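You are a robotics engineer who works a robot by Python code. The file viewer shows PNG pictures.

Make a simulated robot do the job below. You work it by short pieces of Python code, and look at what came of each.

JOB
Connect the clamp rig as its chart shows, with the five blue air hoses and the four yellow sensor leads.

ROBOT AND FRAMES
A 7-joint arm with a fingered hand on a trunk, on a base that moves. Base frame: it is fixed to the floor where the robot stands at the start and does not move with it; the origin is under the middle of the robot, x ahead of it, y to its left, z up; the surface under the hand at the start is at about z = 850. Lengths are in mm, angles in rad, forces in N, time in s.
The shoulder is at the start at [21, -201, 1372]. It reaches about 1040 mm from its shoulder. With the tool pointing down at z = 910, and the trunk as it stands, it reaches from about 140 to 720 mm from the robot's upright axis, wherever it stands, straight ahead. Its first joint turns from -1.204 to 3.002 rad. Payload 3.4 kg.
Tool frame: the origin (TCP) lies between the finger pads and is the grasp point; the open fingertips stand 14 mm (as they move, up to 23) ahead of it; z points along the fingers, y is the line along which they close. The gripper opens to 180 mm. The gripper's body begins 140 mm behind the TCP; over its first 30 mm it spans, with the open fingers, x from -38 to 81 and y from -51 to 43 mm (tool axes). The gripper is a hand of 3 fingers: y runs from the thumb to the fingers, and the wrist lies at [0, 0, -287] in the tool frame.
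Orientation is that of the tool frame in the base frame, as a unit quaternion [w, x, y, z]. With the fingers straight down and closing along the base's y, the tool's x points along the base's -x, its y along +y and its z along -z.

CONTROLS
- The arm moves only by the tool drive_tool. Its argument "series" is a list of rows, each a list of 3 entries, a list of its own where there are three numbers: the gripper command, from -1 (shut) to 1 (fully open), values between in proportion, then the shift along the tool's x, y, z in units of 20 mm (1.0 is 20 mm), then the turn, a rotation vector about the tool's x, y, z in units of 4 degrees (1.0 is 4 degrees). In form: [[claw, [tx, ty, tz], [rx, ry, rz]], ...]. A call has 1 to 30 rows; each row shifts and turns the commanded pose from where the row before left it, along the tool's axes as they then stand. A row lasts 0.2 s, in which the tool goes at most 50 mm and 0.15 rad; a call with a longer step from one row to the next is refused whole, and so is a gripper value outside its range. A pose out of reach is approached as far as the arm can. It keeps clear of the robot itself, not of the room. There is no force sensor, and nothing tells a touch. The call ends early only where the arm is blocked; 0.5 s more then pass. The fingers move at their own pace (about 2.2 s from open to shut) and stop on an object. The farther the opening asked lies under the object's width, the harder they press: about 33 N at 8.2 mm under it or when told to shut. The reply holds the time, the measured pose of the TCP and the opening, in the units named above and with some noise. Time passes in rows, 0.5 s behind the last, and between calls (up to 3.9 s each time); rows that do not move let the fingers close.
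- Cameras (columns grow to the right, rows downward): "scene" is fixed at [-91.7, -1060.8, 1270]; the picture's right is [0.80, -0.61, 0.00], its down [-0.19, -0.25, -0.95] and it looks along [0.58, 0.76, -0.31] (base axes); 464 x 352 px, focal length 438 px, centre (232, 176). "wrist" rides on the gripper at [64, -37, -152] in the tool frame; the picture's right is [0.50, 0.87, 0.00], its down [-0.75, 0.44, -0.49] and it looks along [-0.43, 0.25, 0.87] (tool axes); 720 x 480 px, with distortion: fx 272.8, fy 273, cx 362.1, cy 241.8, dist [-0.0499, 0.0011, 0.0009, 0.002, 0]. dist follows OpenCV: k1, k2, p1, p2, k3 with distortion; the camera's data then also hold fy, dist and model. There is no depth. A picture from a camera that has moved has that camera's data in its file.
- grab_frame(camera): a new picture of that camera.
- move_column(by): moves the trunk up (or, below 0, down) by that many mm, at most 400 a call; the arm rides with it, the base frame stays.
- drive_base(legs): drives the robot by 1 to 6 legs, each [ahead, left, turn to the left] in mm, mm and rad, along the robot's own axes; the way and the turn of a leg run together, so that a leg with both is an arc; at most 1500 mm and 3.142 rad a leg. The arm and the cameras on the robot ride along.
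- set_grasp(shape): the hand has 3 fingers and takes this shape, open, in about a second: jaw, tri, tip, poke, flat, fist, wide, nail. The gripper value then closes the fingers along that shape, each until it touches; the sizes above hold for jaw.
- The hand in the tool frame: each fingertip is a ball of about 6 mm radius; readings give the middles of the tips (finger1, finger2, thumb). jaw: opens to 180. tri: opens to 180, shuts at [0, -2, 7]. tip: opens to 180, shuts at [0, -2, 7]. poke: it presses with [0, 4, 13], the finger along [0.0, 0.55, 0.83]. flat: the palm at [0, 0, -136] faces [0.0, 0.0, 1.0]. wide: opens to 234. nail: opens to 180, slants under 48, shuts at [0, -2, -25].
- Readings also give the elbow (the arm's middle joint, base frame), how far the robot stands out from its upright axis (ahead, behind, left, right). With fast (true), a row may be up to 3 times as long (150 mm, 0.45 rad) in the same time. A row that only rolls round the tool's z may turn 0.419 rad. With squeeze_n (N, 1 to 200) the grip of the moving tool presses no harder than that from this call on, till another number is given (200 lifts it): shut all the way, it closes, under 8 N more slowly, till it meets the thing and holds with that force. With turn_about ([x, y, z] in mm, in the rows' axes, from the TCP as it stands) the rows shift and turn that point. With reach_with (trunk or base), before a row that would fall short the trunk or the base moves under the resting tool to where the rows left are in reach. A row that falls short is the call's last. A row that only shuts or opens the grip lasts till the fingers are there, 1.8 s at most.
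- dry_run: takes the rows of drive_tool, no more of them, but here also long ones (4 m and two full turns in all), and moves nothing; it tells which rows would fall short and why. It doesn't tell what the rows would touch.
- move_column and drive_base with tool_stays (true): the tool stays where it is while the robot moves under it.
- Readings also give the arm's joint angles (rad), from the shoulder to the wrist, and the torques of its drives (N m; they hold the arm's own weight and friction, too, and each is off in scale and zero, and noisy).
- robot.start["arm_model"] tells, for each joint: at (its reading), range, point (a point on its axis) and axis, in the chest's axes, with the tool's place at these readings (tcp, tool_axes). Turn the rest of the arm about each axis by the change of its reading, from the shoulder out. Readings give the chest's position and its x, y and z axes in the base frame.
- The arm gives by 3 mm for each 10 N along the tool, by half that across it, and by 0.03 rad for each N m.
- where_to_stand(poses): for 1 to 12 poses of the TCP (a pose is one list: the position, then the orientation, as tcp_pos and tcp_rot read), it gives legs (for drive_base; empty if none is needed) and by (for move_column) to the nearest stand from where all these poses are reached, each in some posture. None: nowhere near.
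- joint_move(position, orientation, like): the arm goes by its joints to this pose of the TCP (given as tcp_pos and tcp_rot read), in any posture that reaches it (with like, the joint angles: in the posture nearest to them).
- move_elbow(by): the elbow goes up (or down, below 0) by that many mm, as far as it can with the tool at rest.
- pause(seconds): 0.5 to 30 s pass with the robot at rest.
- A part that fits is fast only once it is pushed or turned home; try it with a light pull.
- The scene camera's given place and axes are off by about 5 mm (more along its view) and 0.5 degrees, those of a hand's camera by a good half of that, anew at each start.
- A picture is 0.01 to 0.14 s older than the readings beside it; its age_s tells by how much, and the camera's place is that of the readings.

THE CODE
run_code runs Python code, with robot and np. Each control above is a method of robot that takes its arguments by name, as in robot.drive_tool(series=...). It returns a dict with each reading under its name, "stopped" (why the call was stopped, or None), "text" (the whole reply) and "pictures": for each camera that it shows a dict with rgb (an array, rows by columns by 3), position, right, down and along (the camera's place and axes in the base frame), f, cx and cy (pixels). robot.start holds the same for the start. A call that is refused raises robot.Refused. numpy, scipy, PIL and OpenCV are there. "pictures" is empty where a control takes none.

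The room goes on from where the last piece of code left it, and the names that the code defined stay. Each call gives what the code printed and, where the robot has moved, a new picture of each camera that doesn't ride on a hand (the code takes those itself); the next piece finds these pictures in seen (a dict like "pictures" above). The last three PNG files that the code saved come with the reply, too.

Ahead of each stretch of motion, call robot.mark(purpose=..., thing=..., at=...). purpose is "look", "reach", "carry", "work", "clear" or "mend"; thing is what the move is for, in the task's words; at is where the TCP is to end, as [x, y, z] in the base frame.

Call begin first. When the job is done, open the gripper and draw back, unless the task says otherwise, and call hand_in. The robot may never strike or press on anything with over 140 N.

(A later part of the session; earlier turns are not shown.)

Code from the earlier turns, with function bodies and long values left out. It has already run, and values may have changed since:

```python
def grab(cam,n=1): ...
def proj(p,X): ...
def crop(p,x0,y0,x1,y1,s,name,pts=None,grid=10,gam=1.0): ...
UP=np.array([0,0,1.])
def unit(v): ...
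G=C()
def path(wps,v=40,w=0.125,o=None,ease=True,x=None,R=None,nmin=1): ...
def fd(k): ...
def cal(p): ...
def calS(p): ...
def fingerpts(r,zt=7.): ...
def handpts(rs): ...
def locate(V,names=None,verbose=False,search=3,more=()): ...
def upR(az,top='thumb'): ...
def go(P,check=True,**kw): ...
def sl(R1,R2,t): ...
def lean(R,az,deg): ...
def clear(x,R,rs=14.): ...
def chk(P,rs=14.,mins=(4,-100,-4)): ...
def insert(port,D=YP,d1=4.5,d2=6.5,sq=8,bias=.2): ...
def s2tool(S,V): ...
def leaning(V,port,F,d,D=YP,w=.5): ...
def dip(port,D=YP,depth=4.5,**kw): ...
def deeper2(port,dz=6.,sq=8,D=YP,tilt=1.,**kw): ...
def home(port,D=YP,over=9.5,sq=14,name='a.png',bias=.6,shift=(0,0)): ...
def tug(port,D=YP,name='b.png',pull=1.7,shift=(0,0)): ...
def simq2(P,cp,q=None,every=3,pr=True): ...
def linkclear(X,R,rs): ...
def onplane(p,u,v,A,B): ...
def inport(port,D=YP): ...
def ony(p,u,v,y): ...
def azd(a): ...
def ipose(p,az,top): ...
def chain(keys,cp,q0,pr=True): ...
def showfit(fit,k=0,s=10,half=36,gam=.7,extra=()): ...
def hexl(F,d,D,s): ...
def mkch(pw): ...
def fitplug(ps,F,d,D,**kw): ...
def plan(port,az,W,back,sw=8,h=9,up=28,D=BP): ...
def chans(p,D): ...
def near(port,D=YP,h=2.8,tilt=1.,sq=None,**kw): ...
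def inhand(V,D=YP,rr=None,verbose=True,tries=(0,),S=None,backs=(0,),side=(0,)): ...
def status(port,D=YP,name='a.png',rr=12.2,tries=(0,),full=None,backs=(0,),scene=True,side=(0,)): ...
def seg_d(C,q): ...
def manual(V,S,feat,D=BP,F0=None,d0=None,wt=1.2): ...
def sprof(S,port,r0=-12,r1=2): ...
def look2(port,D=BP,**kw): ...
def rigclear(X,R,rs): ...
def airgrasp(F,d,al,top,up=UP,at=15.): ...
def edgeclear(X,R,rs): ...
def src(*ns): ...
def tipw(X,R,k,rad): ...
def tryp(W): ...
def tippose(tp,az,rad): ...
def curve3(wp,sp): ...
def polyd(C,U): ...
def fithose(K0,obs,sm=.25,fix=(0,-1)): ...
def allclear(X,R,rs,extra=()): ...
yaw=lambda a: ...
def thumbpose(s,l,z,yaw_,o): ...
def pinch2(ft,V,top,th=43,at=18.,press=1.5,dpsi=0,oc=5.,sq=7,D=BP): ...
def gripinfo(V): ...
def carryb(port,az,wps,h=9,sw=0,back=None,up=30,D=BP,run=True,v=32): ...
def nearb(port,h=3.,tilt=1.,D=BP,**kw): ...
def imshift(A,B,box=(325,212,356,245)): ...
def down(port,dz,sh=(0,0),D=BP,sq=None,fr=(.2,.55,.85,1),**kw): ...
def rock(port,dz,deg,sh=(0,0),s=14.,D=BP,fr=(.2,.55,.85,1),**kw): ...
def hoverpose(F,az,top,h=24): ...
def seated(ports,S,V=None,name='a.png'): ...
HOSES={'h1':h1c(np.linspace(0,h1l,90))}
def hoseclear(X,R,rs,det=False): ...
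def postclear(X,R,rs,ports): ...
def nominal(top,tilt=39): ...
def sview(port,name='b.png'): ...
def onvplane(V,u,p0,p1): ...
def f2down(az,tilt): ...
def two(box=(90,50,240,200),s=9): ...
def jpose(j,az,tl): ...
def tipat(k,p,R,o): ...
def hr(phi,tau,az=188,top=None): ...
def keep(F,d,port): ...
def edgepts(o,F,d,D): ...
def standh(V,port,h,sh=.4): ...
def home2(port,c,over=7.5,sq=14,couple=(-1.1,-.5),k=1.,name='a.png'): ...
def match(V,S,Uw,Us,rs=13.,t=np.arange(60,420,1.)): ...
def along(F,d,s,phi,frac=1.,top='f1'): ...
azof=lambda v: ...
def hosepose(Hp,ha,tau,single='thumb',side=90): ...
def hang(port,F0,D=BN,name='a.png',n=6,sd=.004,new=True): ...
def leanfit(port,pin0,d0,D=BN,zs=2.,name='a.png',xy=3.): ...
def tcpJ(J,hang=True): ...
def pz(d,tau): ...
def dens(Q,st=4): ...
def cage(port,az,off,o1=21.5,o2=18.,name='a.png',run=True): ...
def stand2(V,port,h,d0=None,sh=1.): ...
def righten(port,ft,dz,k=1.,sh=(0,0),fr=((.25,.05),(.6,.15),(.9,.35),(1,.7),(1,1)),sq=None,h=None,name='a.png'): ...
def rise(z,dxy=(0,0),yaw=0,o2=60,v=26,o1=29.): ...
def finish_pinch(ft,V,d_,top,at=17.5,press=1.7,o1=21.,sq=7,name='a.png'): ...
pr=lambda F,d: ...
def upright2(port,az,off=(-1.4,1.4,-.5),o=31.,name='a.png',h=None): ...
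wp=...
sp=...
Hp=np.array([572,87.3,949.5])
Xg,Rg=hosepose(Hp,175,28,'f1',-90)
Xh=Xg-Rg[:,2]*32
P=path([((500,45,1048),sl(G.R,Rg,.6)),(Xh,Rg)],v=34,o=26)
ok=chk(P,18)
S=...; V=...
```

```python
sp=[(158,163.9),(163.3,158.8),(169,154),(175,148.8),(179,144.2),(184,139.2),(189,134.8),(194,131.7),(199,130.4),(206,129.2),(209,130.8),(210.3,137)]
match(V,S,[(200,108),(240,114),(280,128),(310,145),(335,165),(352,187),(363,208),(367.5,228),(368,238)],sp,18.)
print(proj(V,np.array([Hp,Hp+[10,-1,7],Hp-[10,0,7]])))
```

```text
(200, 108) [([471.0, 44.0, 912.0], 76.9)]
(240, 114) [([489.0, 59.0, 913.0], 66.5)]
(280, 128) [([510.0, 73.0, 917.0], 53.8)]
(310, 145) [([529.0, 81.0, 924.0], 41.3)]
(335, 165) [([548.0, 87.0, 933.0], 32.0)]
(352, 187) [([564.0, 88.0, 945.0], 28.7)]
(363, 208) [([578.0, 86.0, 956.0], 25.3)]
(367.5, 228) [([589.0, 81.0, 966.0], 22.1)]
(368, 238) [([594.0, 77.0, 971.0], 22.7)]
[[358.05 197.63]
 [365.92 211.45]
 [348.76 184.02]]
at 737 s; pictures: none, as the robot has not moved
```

```python
Hp=np.array([571,87.2,950.3]);off=V['tool'][0]-G.x
Xg,Rg=hosepose(Hp,173,28,'f1',-90);Xg=Xg-off+Rg[:,2]*1.0
P=path([(Xg,Rg)],v=16,o=24)
go(P+[(Xg,Rg,24),(Xg,Rg,0.)],squeeze_n=12)
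V,S=two((140,90,240,190),12);V=locate(V);crop(V,300,160,420,280,8,'a.png',gam=.7)
```

```text
t 739.2 stop None tcp [569.7  80.9 954.8] err [-0.7  -0.93  2.14] rot err [ 0.27 -0.4   0.13] open 0.0
  tips [[9.7, 7.6, 9.1], [-6.6, 3.3, 8.7], [-0.4, -7.7, 9.0]] q [1.009, 1.152, -1.573, 1.878, 0.668, -0.913, 0.675]
locate ['A1', 'P'] rms px 0.07 tool-cmd [-1.88  1.91  2.87] [ 0.32 -0.44  0.17]
at 739 s; pictures: scene, b.png, a.png
```

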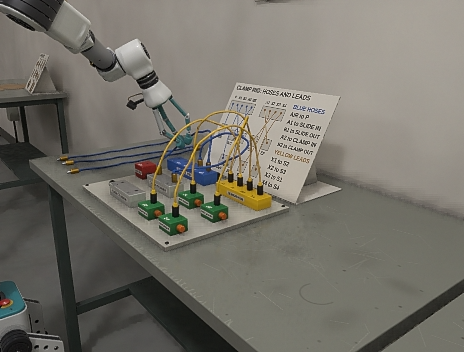

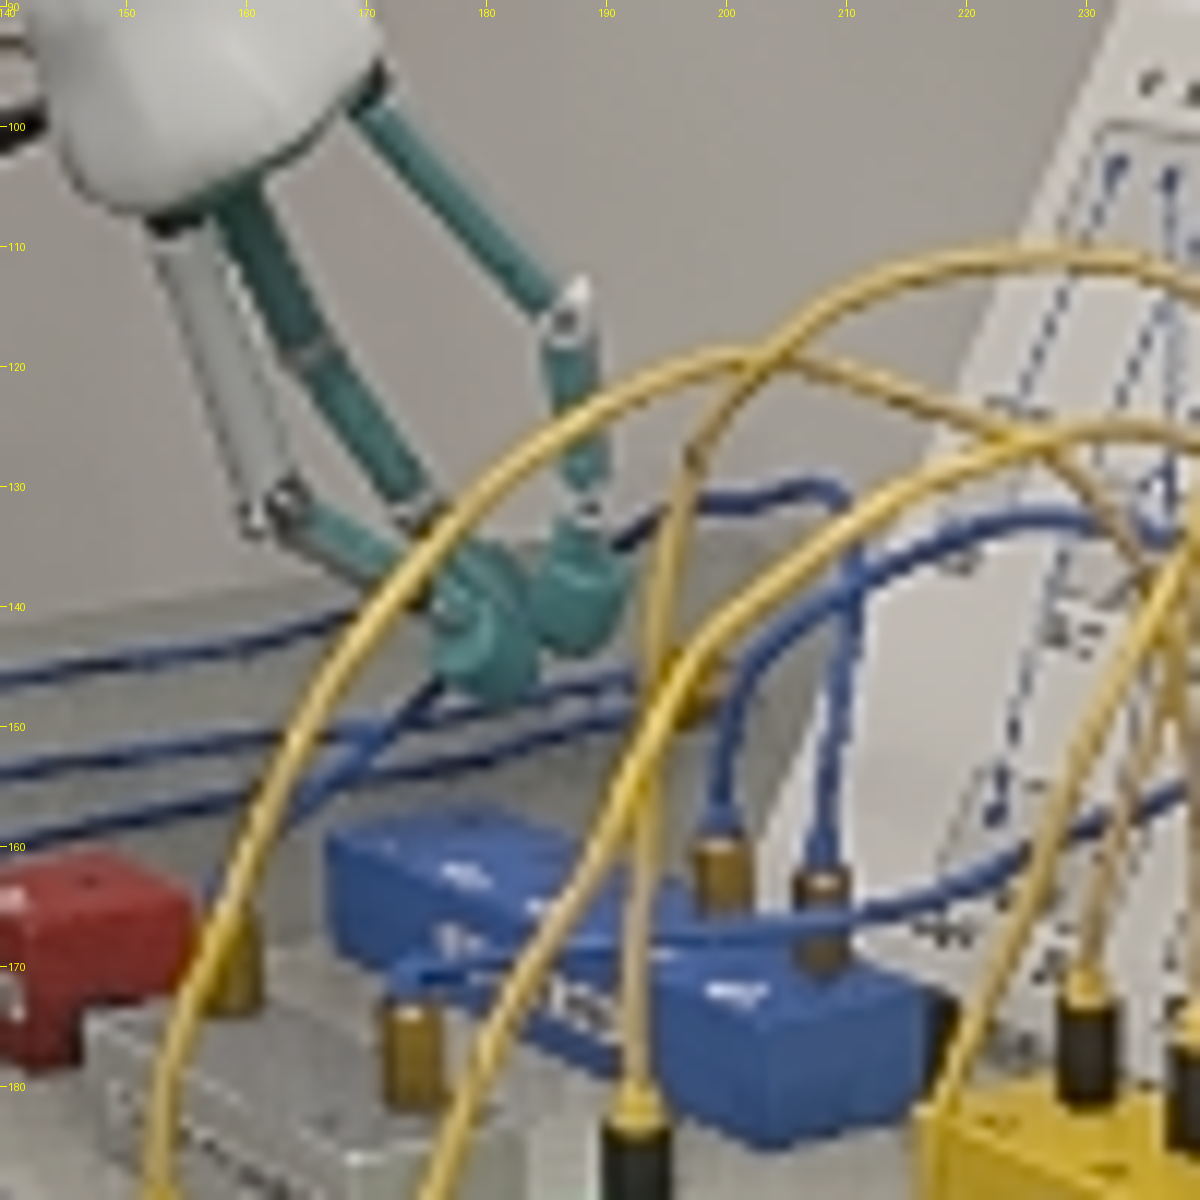

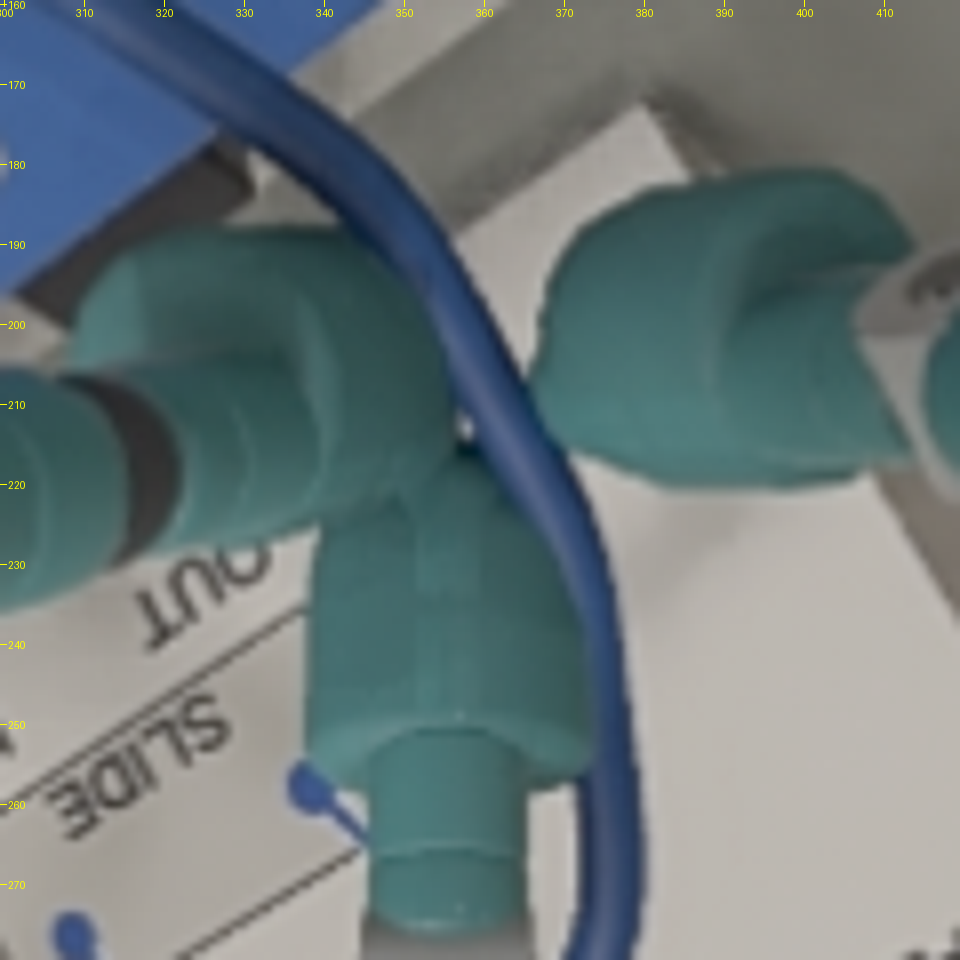

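```python
o_=np.array([433,-18.3,929.]);a_=unit([.923,-.386,0]);n_=np.array([.386,.923,0]);W=[]
for th,Rr,al,ha,tau in((25,150,87,171,27),(50,148,88,166,23),(75,147,90,160,19),(100,146,93,155,16),(119,145,96,150,14)):
    H_=o_+a_*al+Rr*(n_*np.cos(np.radians(th))+UP*np.sin(np.radians(th)))
    X_,R_=hosepose(H_,ha,tau,'f1',-90);W.append((X_-off,R_))
P=path(W,v=24,o=0.)
YX2=dens([(326,-192,930),(338,-200,975),(356,-206,1016),(384,-206,1043),(414,-210,1067),(442,-215,1077),(471,-215,1070),(520,-214,1030),(550,-213,980),(562,-213,930)])
H=handpts(9.);print([round(float((np.linalg.norm((H[:,:3]@R.T+x)[:,None]-YX2[None],axis=2)-H[:,3:4]).min())) for x,R,o in P[-4:]],allclear(*P[-1][:2],20),P[-1][0])
if chk(P,9):
    robot.mark(purpose='carry',thing='second blue air hose, its loop over to the finished side',at=P[-1][0].tolist())
    go(P);V,S=two((130,70,260,200),10)
```

```text
[124, 101, 76, 63] [211.42 146.83 152.17 192.8  174.22 160.18 179.29  40.5 ] [ 494.07 -124.72 1059.67]
rows 13 min clearance chart/rig/table [97.65 51.34 97.84] [0 0 0]
every row is in reach
t 742.8 stop None tcp [ 491.7 -126.9 1058.1] err [-2.37 -2.18 -1.57] rot err [ 0.18 -0.55 -0.03] open 0.0
  tips [[9.3, 8.0, 7.8], [-5.4, 1.2, 7.8], [0.0, -3.4, 6.7]] q [1.159, 1.419, -1.384, 1.768, 1.258, -1.208, 0.419]
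at 743 s; pictures: scene, a.png, b.png
```

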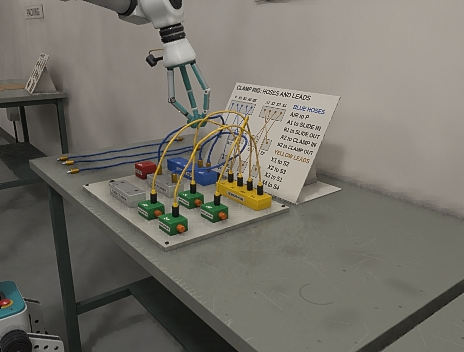

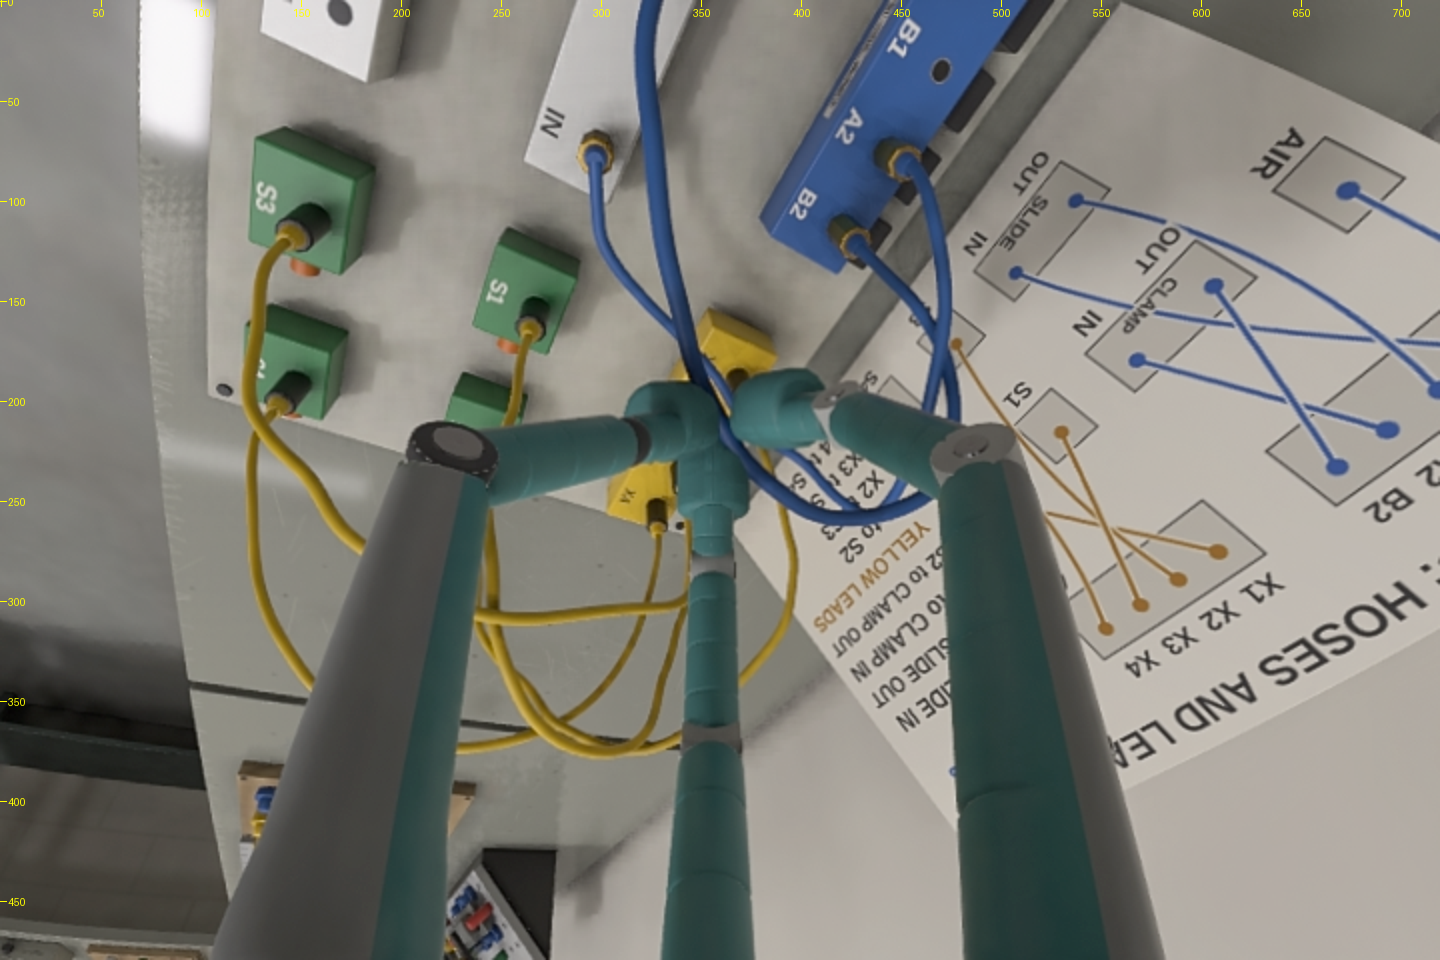

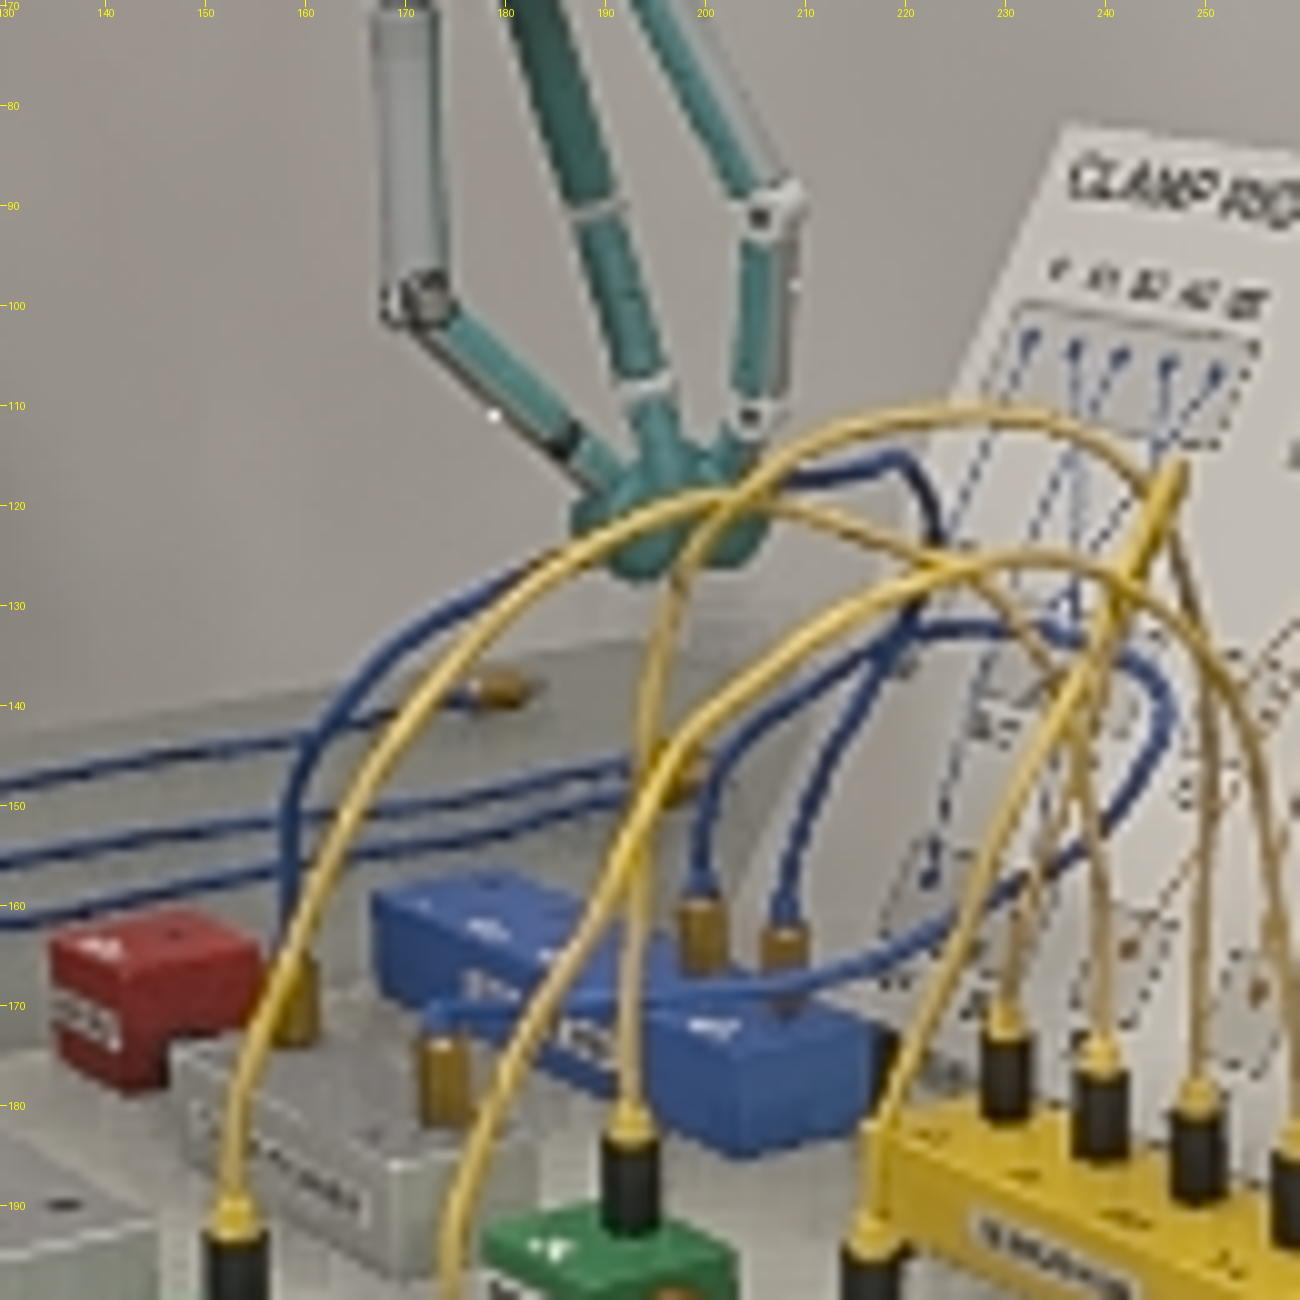

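```python
th=134;H_=o_+a_*96+140*(n_*np.cos(np.radians(th))+UP*np.sin(np.radians(th)))
X_,R_=hosepose(H_,150,14,'f1',-90);R_=lean(R_,70,7);X_=X_-off
P=path([(X_,R_)],v=18,o=0.)
P2=[(X_,R_,36.)]+path([(X_-R_[:,2]*80,R_)],v=26,o=36.,x=X_,R=R_)
H=handpts(23.);print([round(float((np.linalg.norm((H[:,:3]@R.T+x)[:,None]-YX2[None],axis=2)-H[:,3:4]).min())) for x,R,o in P+P2],[allclear(x,R,23)[-1].round() for x,R,o in P+P2],hoseclear(X_,R_,23)['h1'])
if chk(P+P2,23):
    go(P)
    robot.mark(purpose='clear',thing='second blue air hose',at=P2[-1][0].tolist())
    go(P2,squeeze_n=5);V,S=two((130,70,260,200),10)
```

```text
[52, 42, 32, 27, 27, 32, 42, 52, 63, 69] [np.float64(36.0), np.float64(30.0), np.float64(27.0), np.float64(26.0), np.float64(26.0), np.float64(28.0), np.float64(33.0), np.float64(41.0), np.float64(54.0), np.float64(60.0)] [79, 93, 82, 204, 221]
rows 10 min clearance chart/rig/table [205.35 119.64 166.14] [3 3 3]
every row is in reach
t 744.0 stop None tcp [ 482.8 -149.9 1033.1] err [-0.86 -0.3  -0.46] rot err [ 0.19 -0.66  0.23] open 0.0
  tips [[9.3, 8.0, 7.8], [-5.4, 1.2, 7.8], [0.0, -3.4, 6.7]] q [1.18, 1.396, -1.497, 1.752, 1.136, -1.21, 0.463]
t 746.4 stop None tcp [ 467.7 -130.8 1105. ] err [-2.43  0.26 -5.19] rot err [-0.38 -0.26  0.13] open 37.6
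  tips [[24.2, 12.1, 7.7], [-21.2, 11.6, 6.5], [-0.3, -25.0, 6.8]] q [1.251, 1.459, -1.408, 1.899, 1.18, -1.391, 0.48]
at 747 s; pictures: scene, a.png, b.png
```

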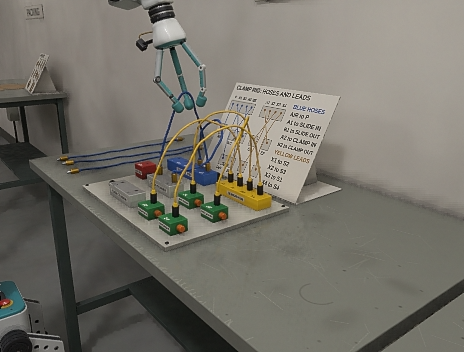

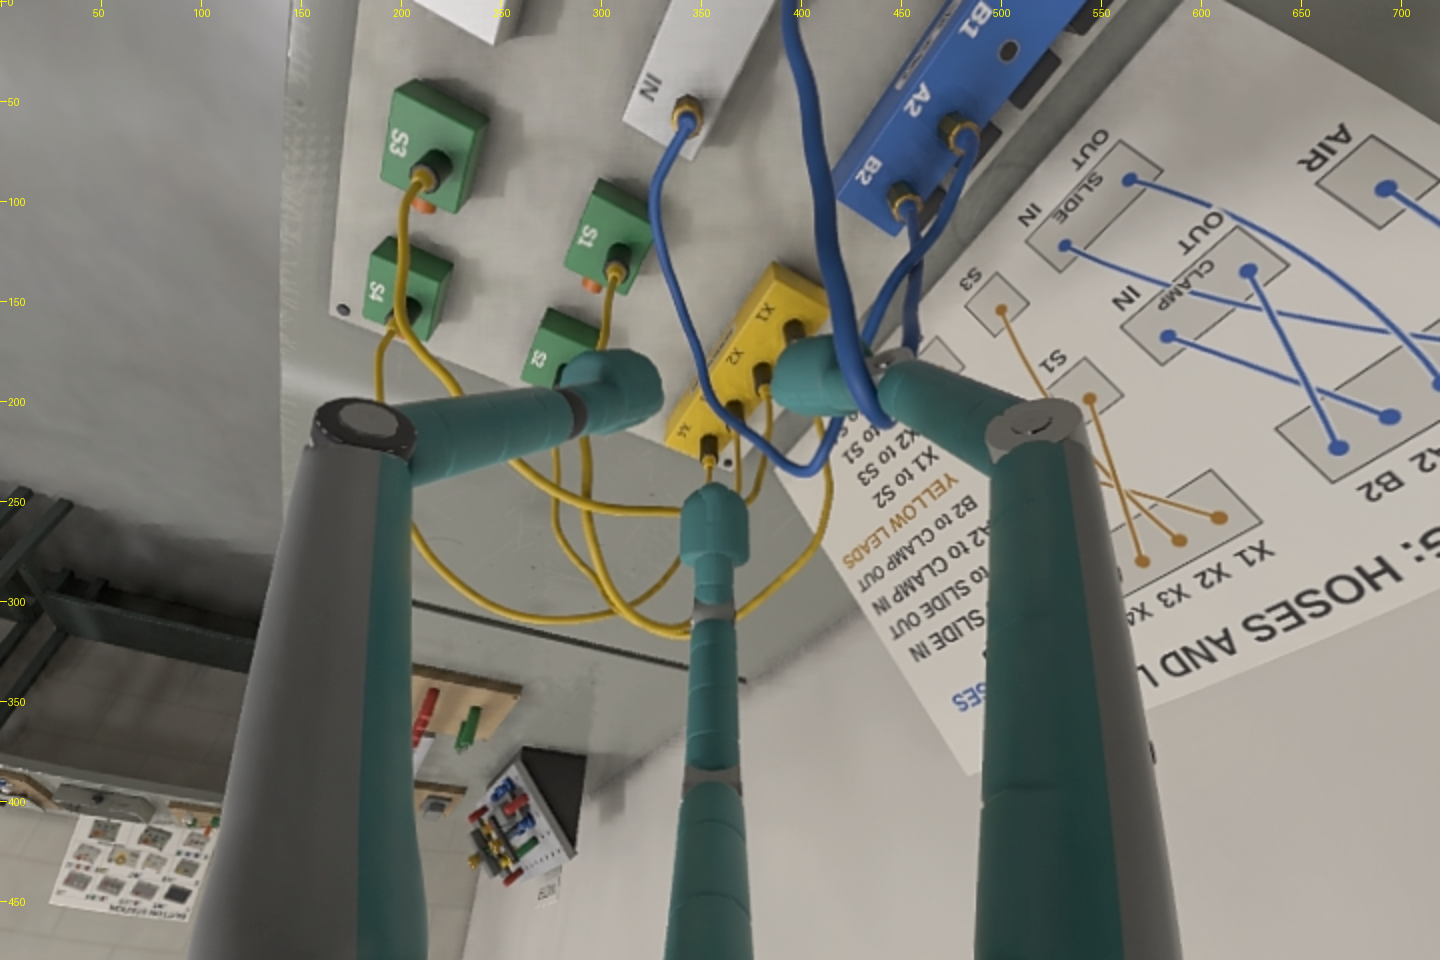

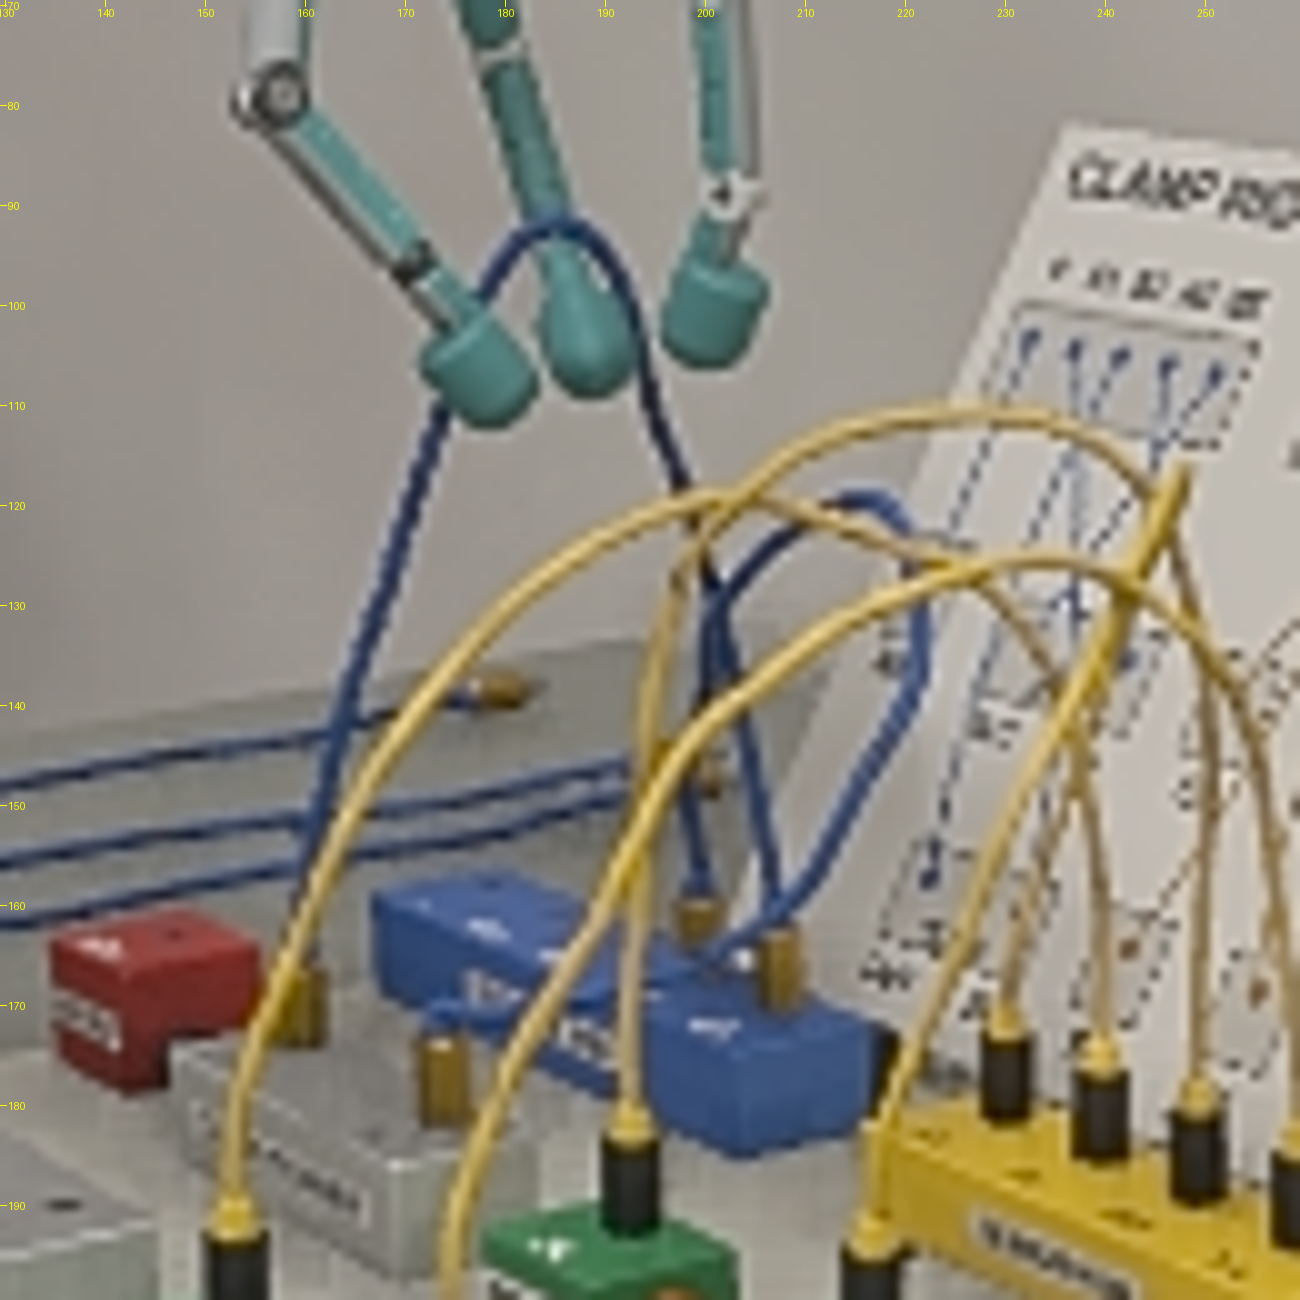

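```python
print(fingerpts(23.).round(),fingerpts(40.).round(),fingerpts(60.).round())
X2=X_+np.array([0,2,-6.])
P=path([(X2,R_)],v=24,o=36.)
if chk(P,23):
    robot.mark(purpose='mend',thing='second blue air hose hooked on a finger',at=X2.tolist())
    go(P);V,S=two((130,70,260,200),10)
```

```text
[[  32. -139.]
 [  61.  -72.]
 [  48.  -22.]
 [  23.    7.]] [[  32. -139.]
 [  69.  -76.]
 [  62.  -25.]
 [  40.    7.]] [[  32. -139.]
 [  75.  -80.]
 [  76.  -28.]
 [  60.    7.]]
rows 5 min clearance chart/rig/table [202.25 113.64 160.14] [4 4 4]
every row is in reach
t 748.1 stop None tcp [ 481.  -145.4 1026.3] err [-2.66  2.2  -1.26] rot err [ 0.12 -0.58  0.13] open 36.9
  tips [[19.8, 12.5, 6.2], [-21.2, 11.6, 6.5], [-0.3, -25.0, 6.8]] q [1.131, 1.391, -1.457, 1.756, 1.122, -1.208, 0.473]
at 748 s; pictures: scene, a.png, b.png
```

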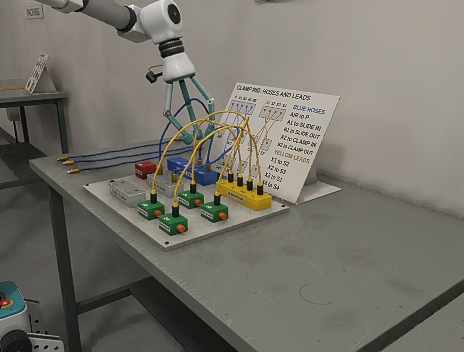

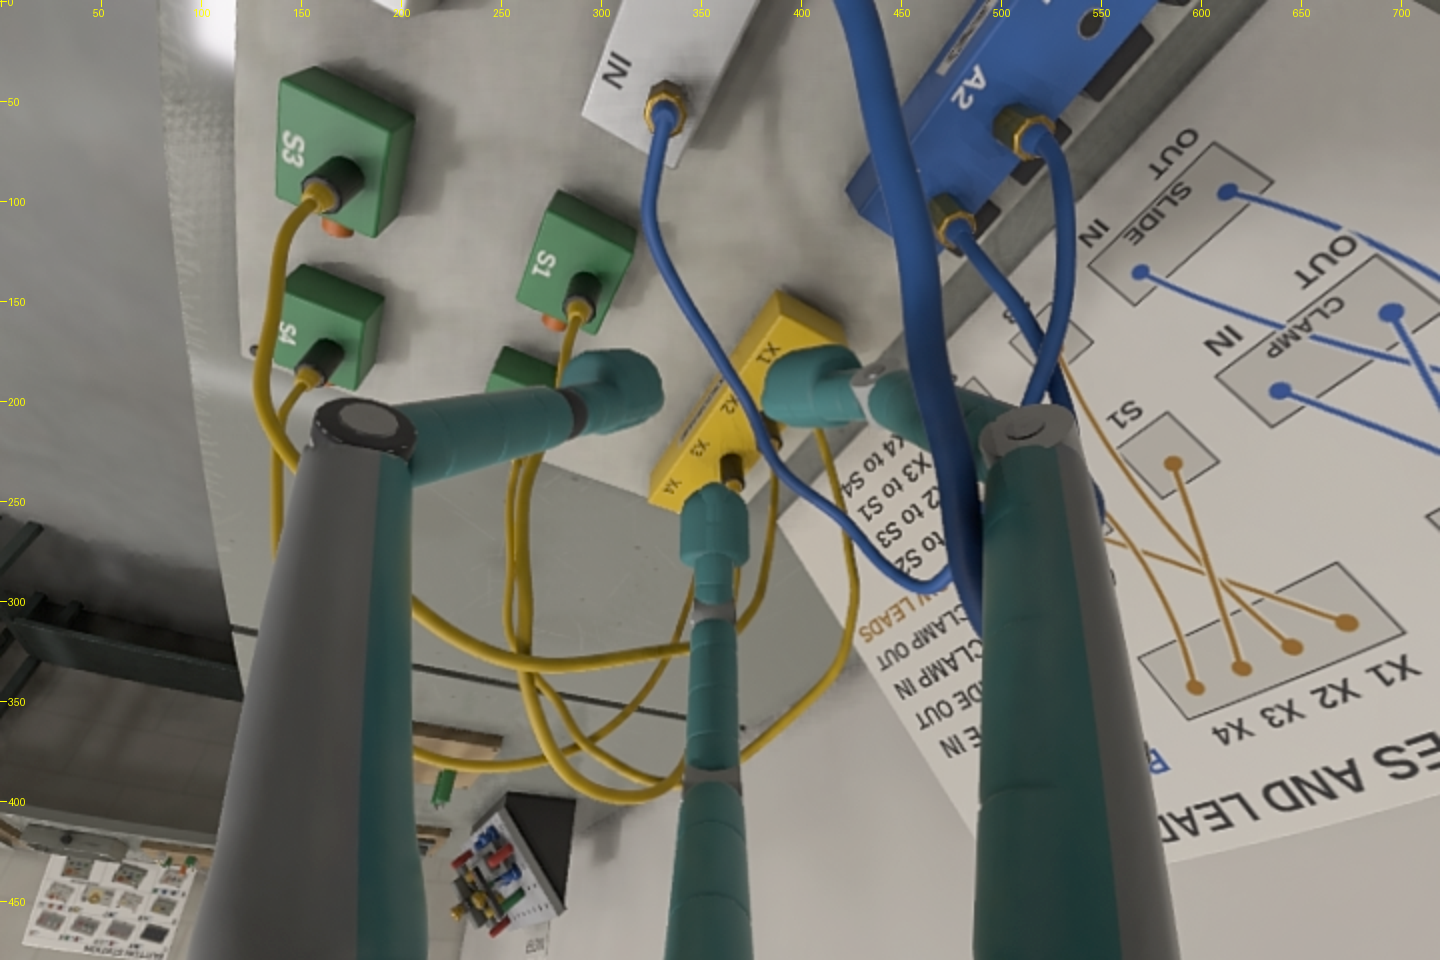

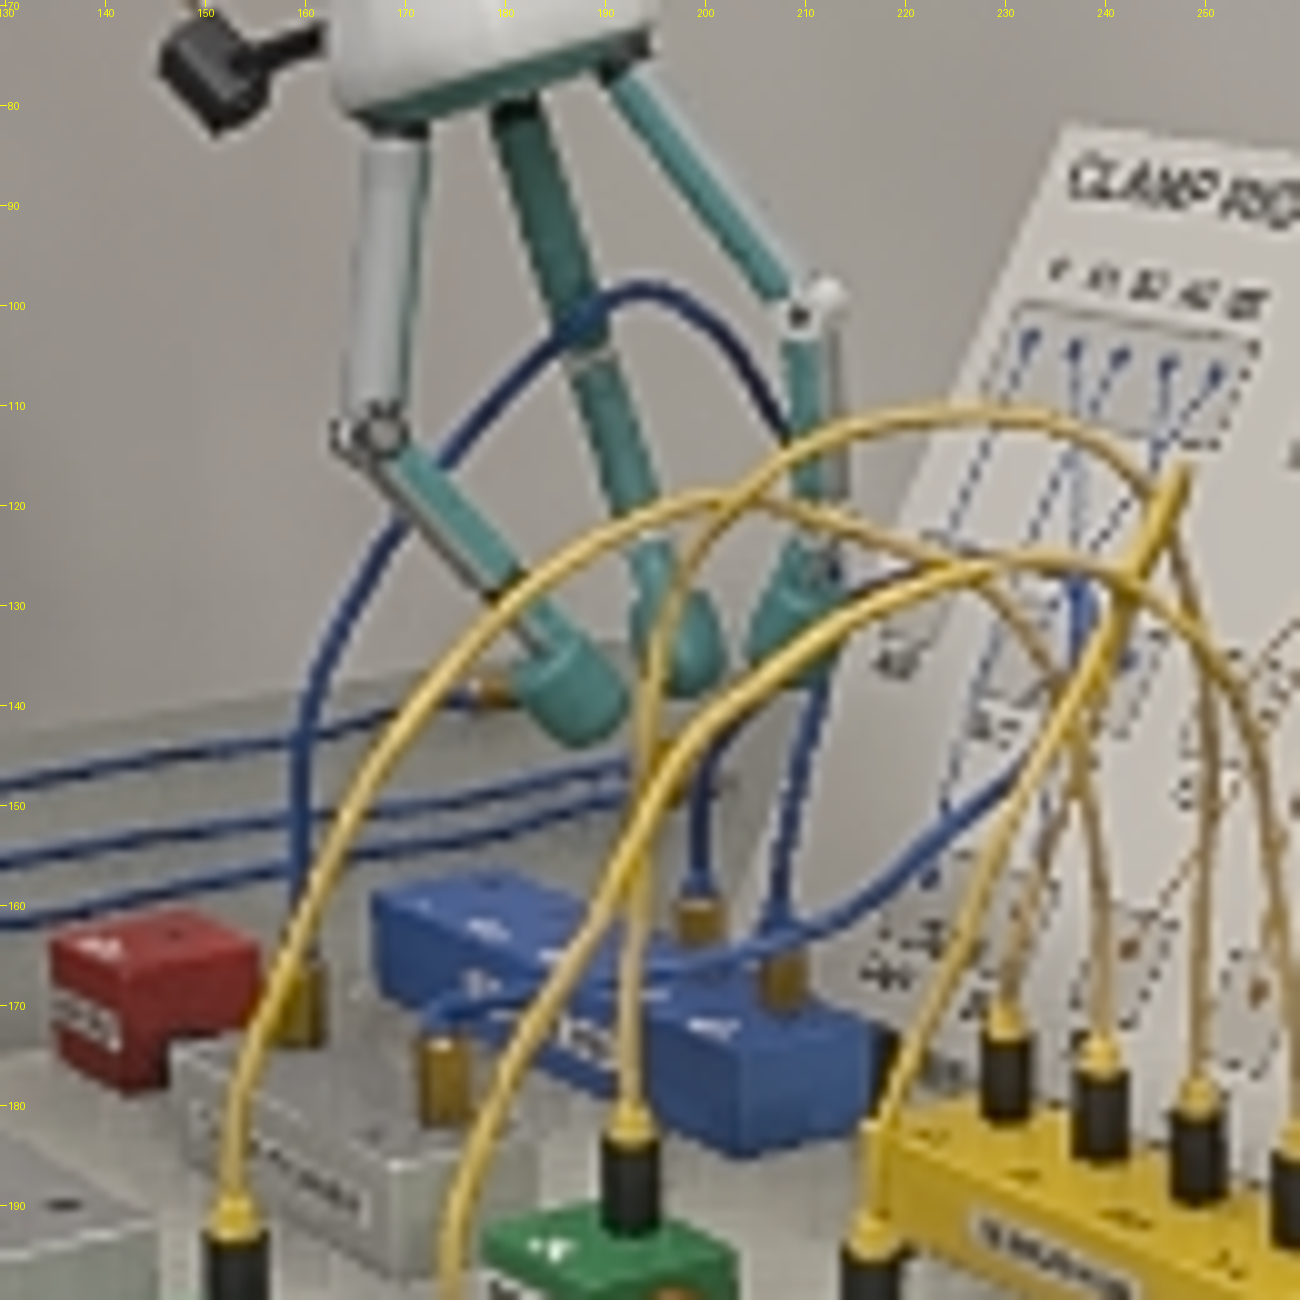

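```python
V=cal(V) if False else V
sp=[(159,160),(159.3,147),(160.5,139),(163,132),(168.5,123),(175,114.5),(182,106.5),(187,101.5),(191,98.8),(194,98.2),(198,99.5),(203,104.5),(208,113),(211,125),(211.5,138),(209,150),(207.5,161)]
match(V,S,[(425,0),(438,50),(452,110),(463,170),(472,215),(481,260),(485,300),(551,255),(530,195),(505,150)],sp,23.)
x,R=V['tool'];print(x,[(x+R@(fd(k)*fingerpts(23.)[i][0]+[0,0,fingerpts(23.)[i][1]])).round() for k in('f1','f2','thumb') for i in(1,2,3)])
Vw=V
seated(['CO','B2','A2','CI'],calS(grab('scene',48)),None,'a.png')
```

```text
(425, 0) [([447.0, -46.0, 1033.0], 66.1)]
(438, 50) [([455.0, -55.0, 1050.0], 49.1)]
(452, 110) [([465.0, -64.0, 1066.0], 31.6)]
(463, 170) [([473.0, -74.0, 1080.0], 16.7), ([547.0, -103.0, 979.0], 62.8)]
(472, 215) [([480.0, -81.0, 1090.0], 6.0), ([546.0, -111.0, 1022.0], 40.1)]
(481, 260) [([488.0, -88.0, 1100.0], -0.8), ([537.0, -113.0, 1062.0], 30.9)]
(485, 300) [([495.0, -96.0, 1108.0], 4.1), ([523.0, -112.0, 1091.0], 27.7)]
(551, 255) [([503.0, -74.0, 1102.0], -0.9), ([546.0, -85.0, 1076.0], 36.4)]
(530, 195) [([490.0, -67.0, 1090.0], 3.6), ([566.0, -81.0, 1021.0], 61.6)]
(505, 150) [([481.0, -63.0, 1079.0], 15.9), ([566.0, -76.0, 973.0], 88.2)]
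[ 481.07 -147.79 1028.74] [array([ 499.,  -79., 1091.]), array([ 501., -101., 1044.]), array([ 494., -130., 1019.]), array([ 498., -182., 1115.]), array([ 501., -183., 1064.]), array([ 494., -168., 1029.]), array([ 408., -133., 1087.]), array([ 430., -144., 1041.]), array([ 460., -150., 1018.])]
at 748 s; pictures: a.png
```

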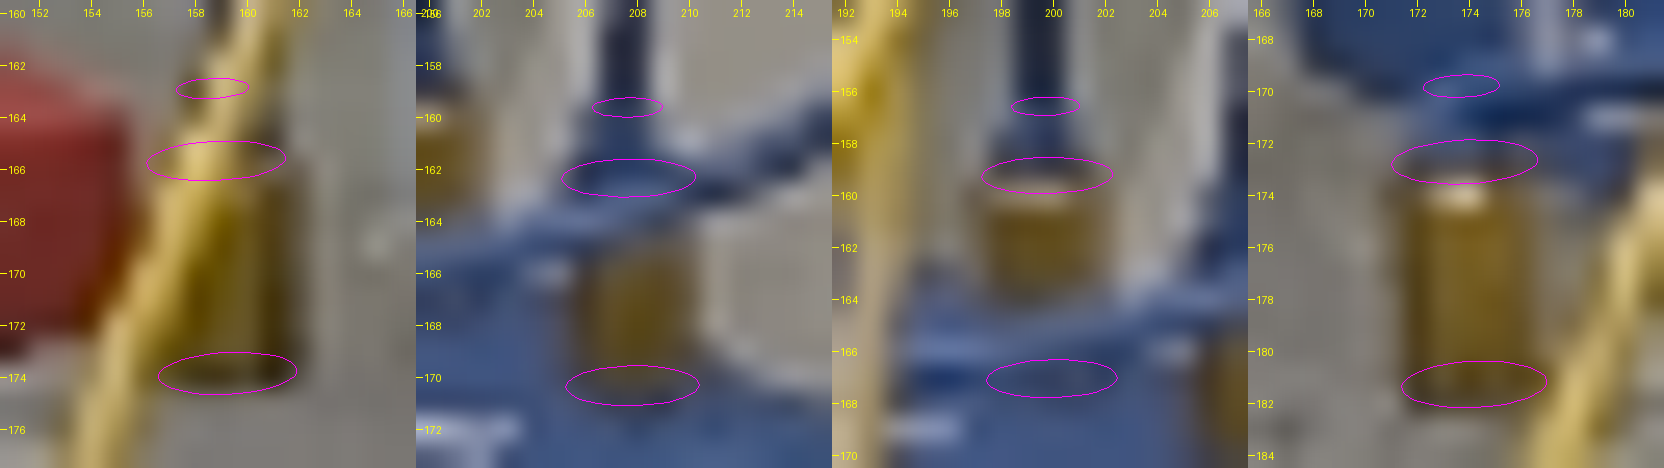

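```python
R3=lean(upR(62,'f1'),240,12);X3=np.array([489,-92,1066.])
P=path([(X3,R3)],v=16,w=.1,o=[62.])
H=handpts(36.);print([round(float((np.linalg.norm((H[:,:3]@R.T+x)[:,None]-YX2[None],axis=2)-H[:,3:4]).min())) for x,R,o in P],[allclear(x,R,36)[-1].round() for x,R,o in P])
if chk(P,36):
    robot.mark(purpose='mend',thing='second blue air hose hooked on a finger',at=X3.tolist())
    go(P);V,S=two((130,60,260,190),10)
```

```text
[27, 37, 46, 56, 66, 71] [np.float64(20.0), np.float64(23.0), np.float64(28.0), np.float64(34.0), np.float64(42.0), np.float64(46.0)]
rows 6 min clearance chart/rig/table [197.69 115.45 161.95] [0 0 0]
every row is in reach
t 749.8 stop None tcp [ 486.9  -91.3 1066.3] err [-2.1  0.7  0.3] rot err [ 0.51 -0.56  0.1 ] open 61.9
  tips [[32.2, 17.9, 7.6], [-32.9, 17.4, 7.4], [-0.4, -36.9, 7.1]] q [1.279, 1.365, -1.405, 1.562, 1.676, -1.3, 0.133]
at 750 s; pictures: scene, a.png, b.png
```

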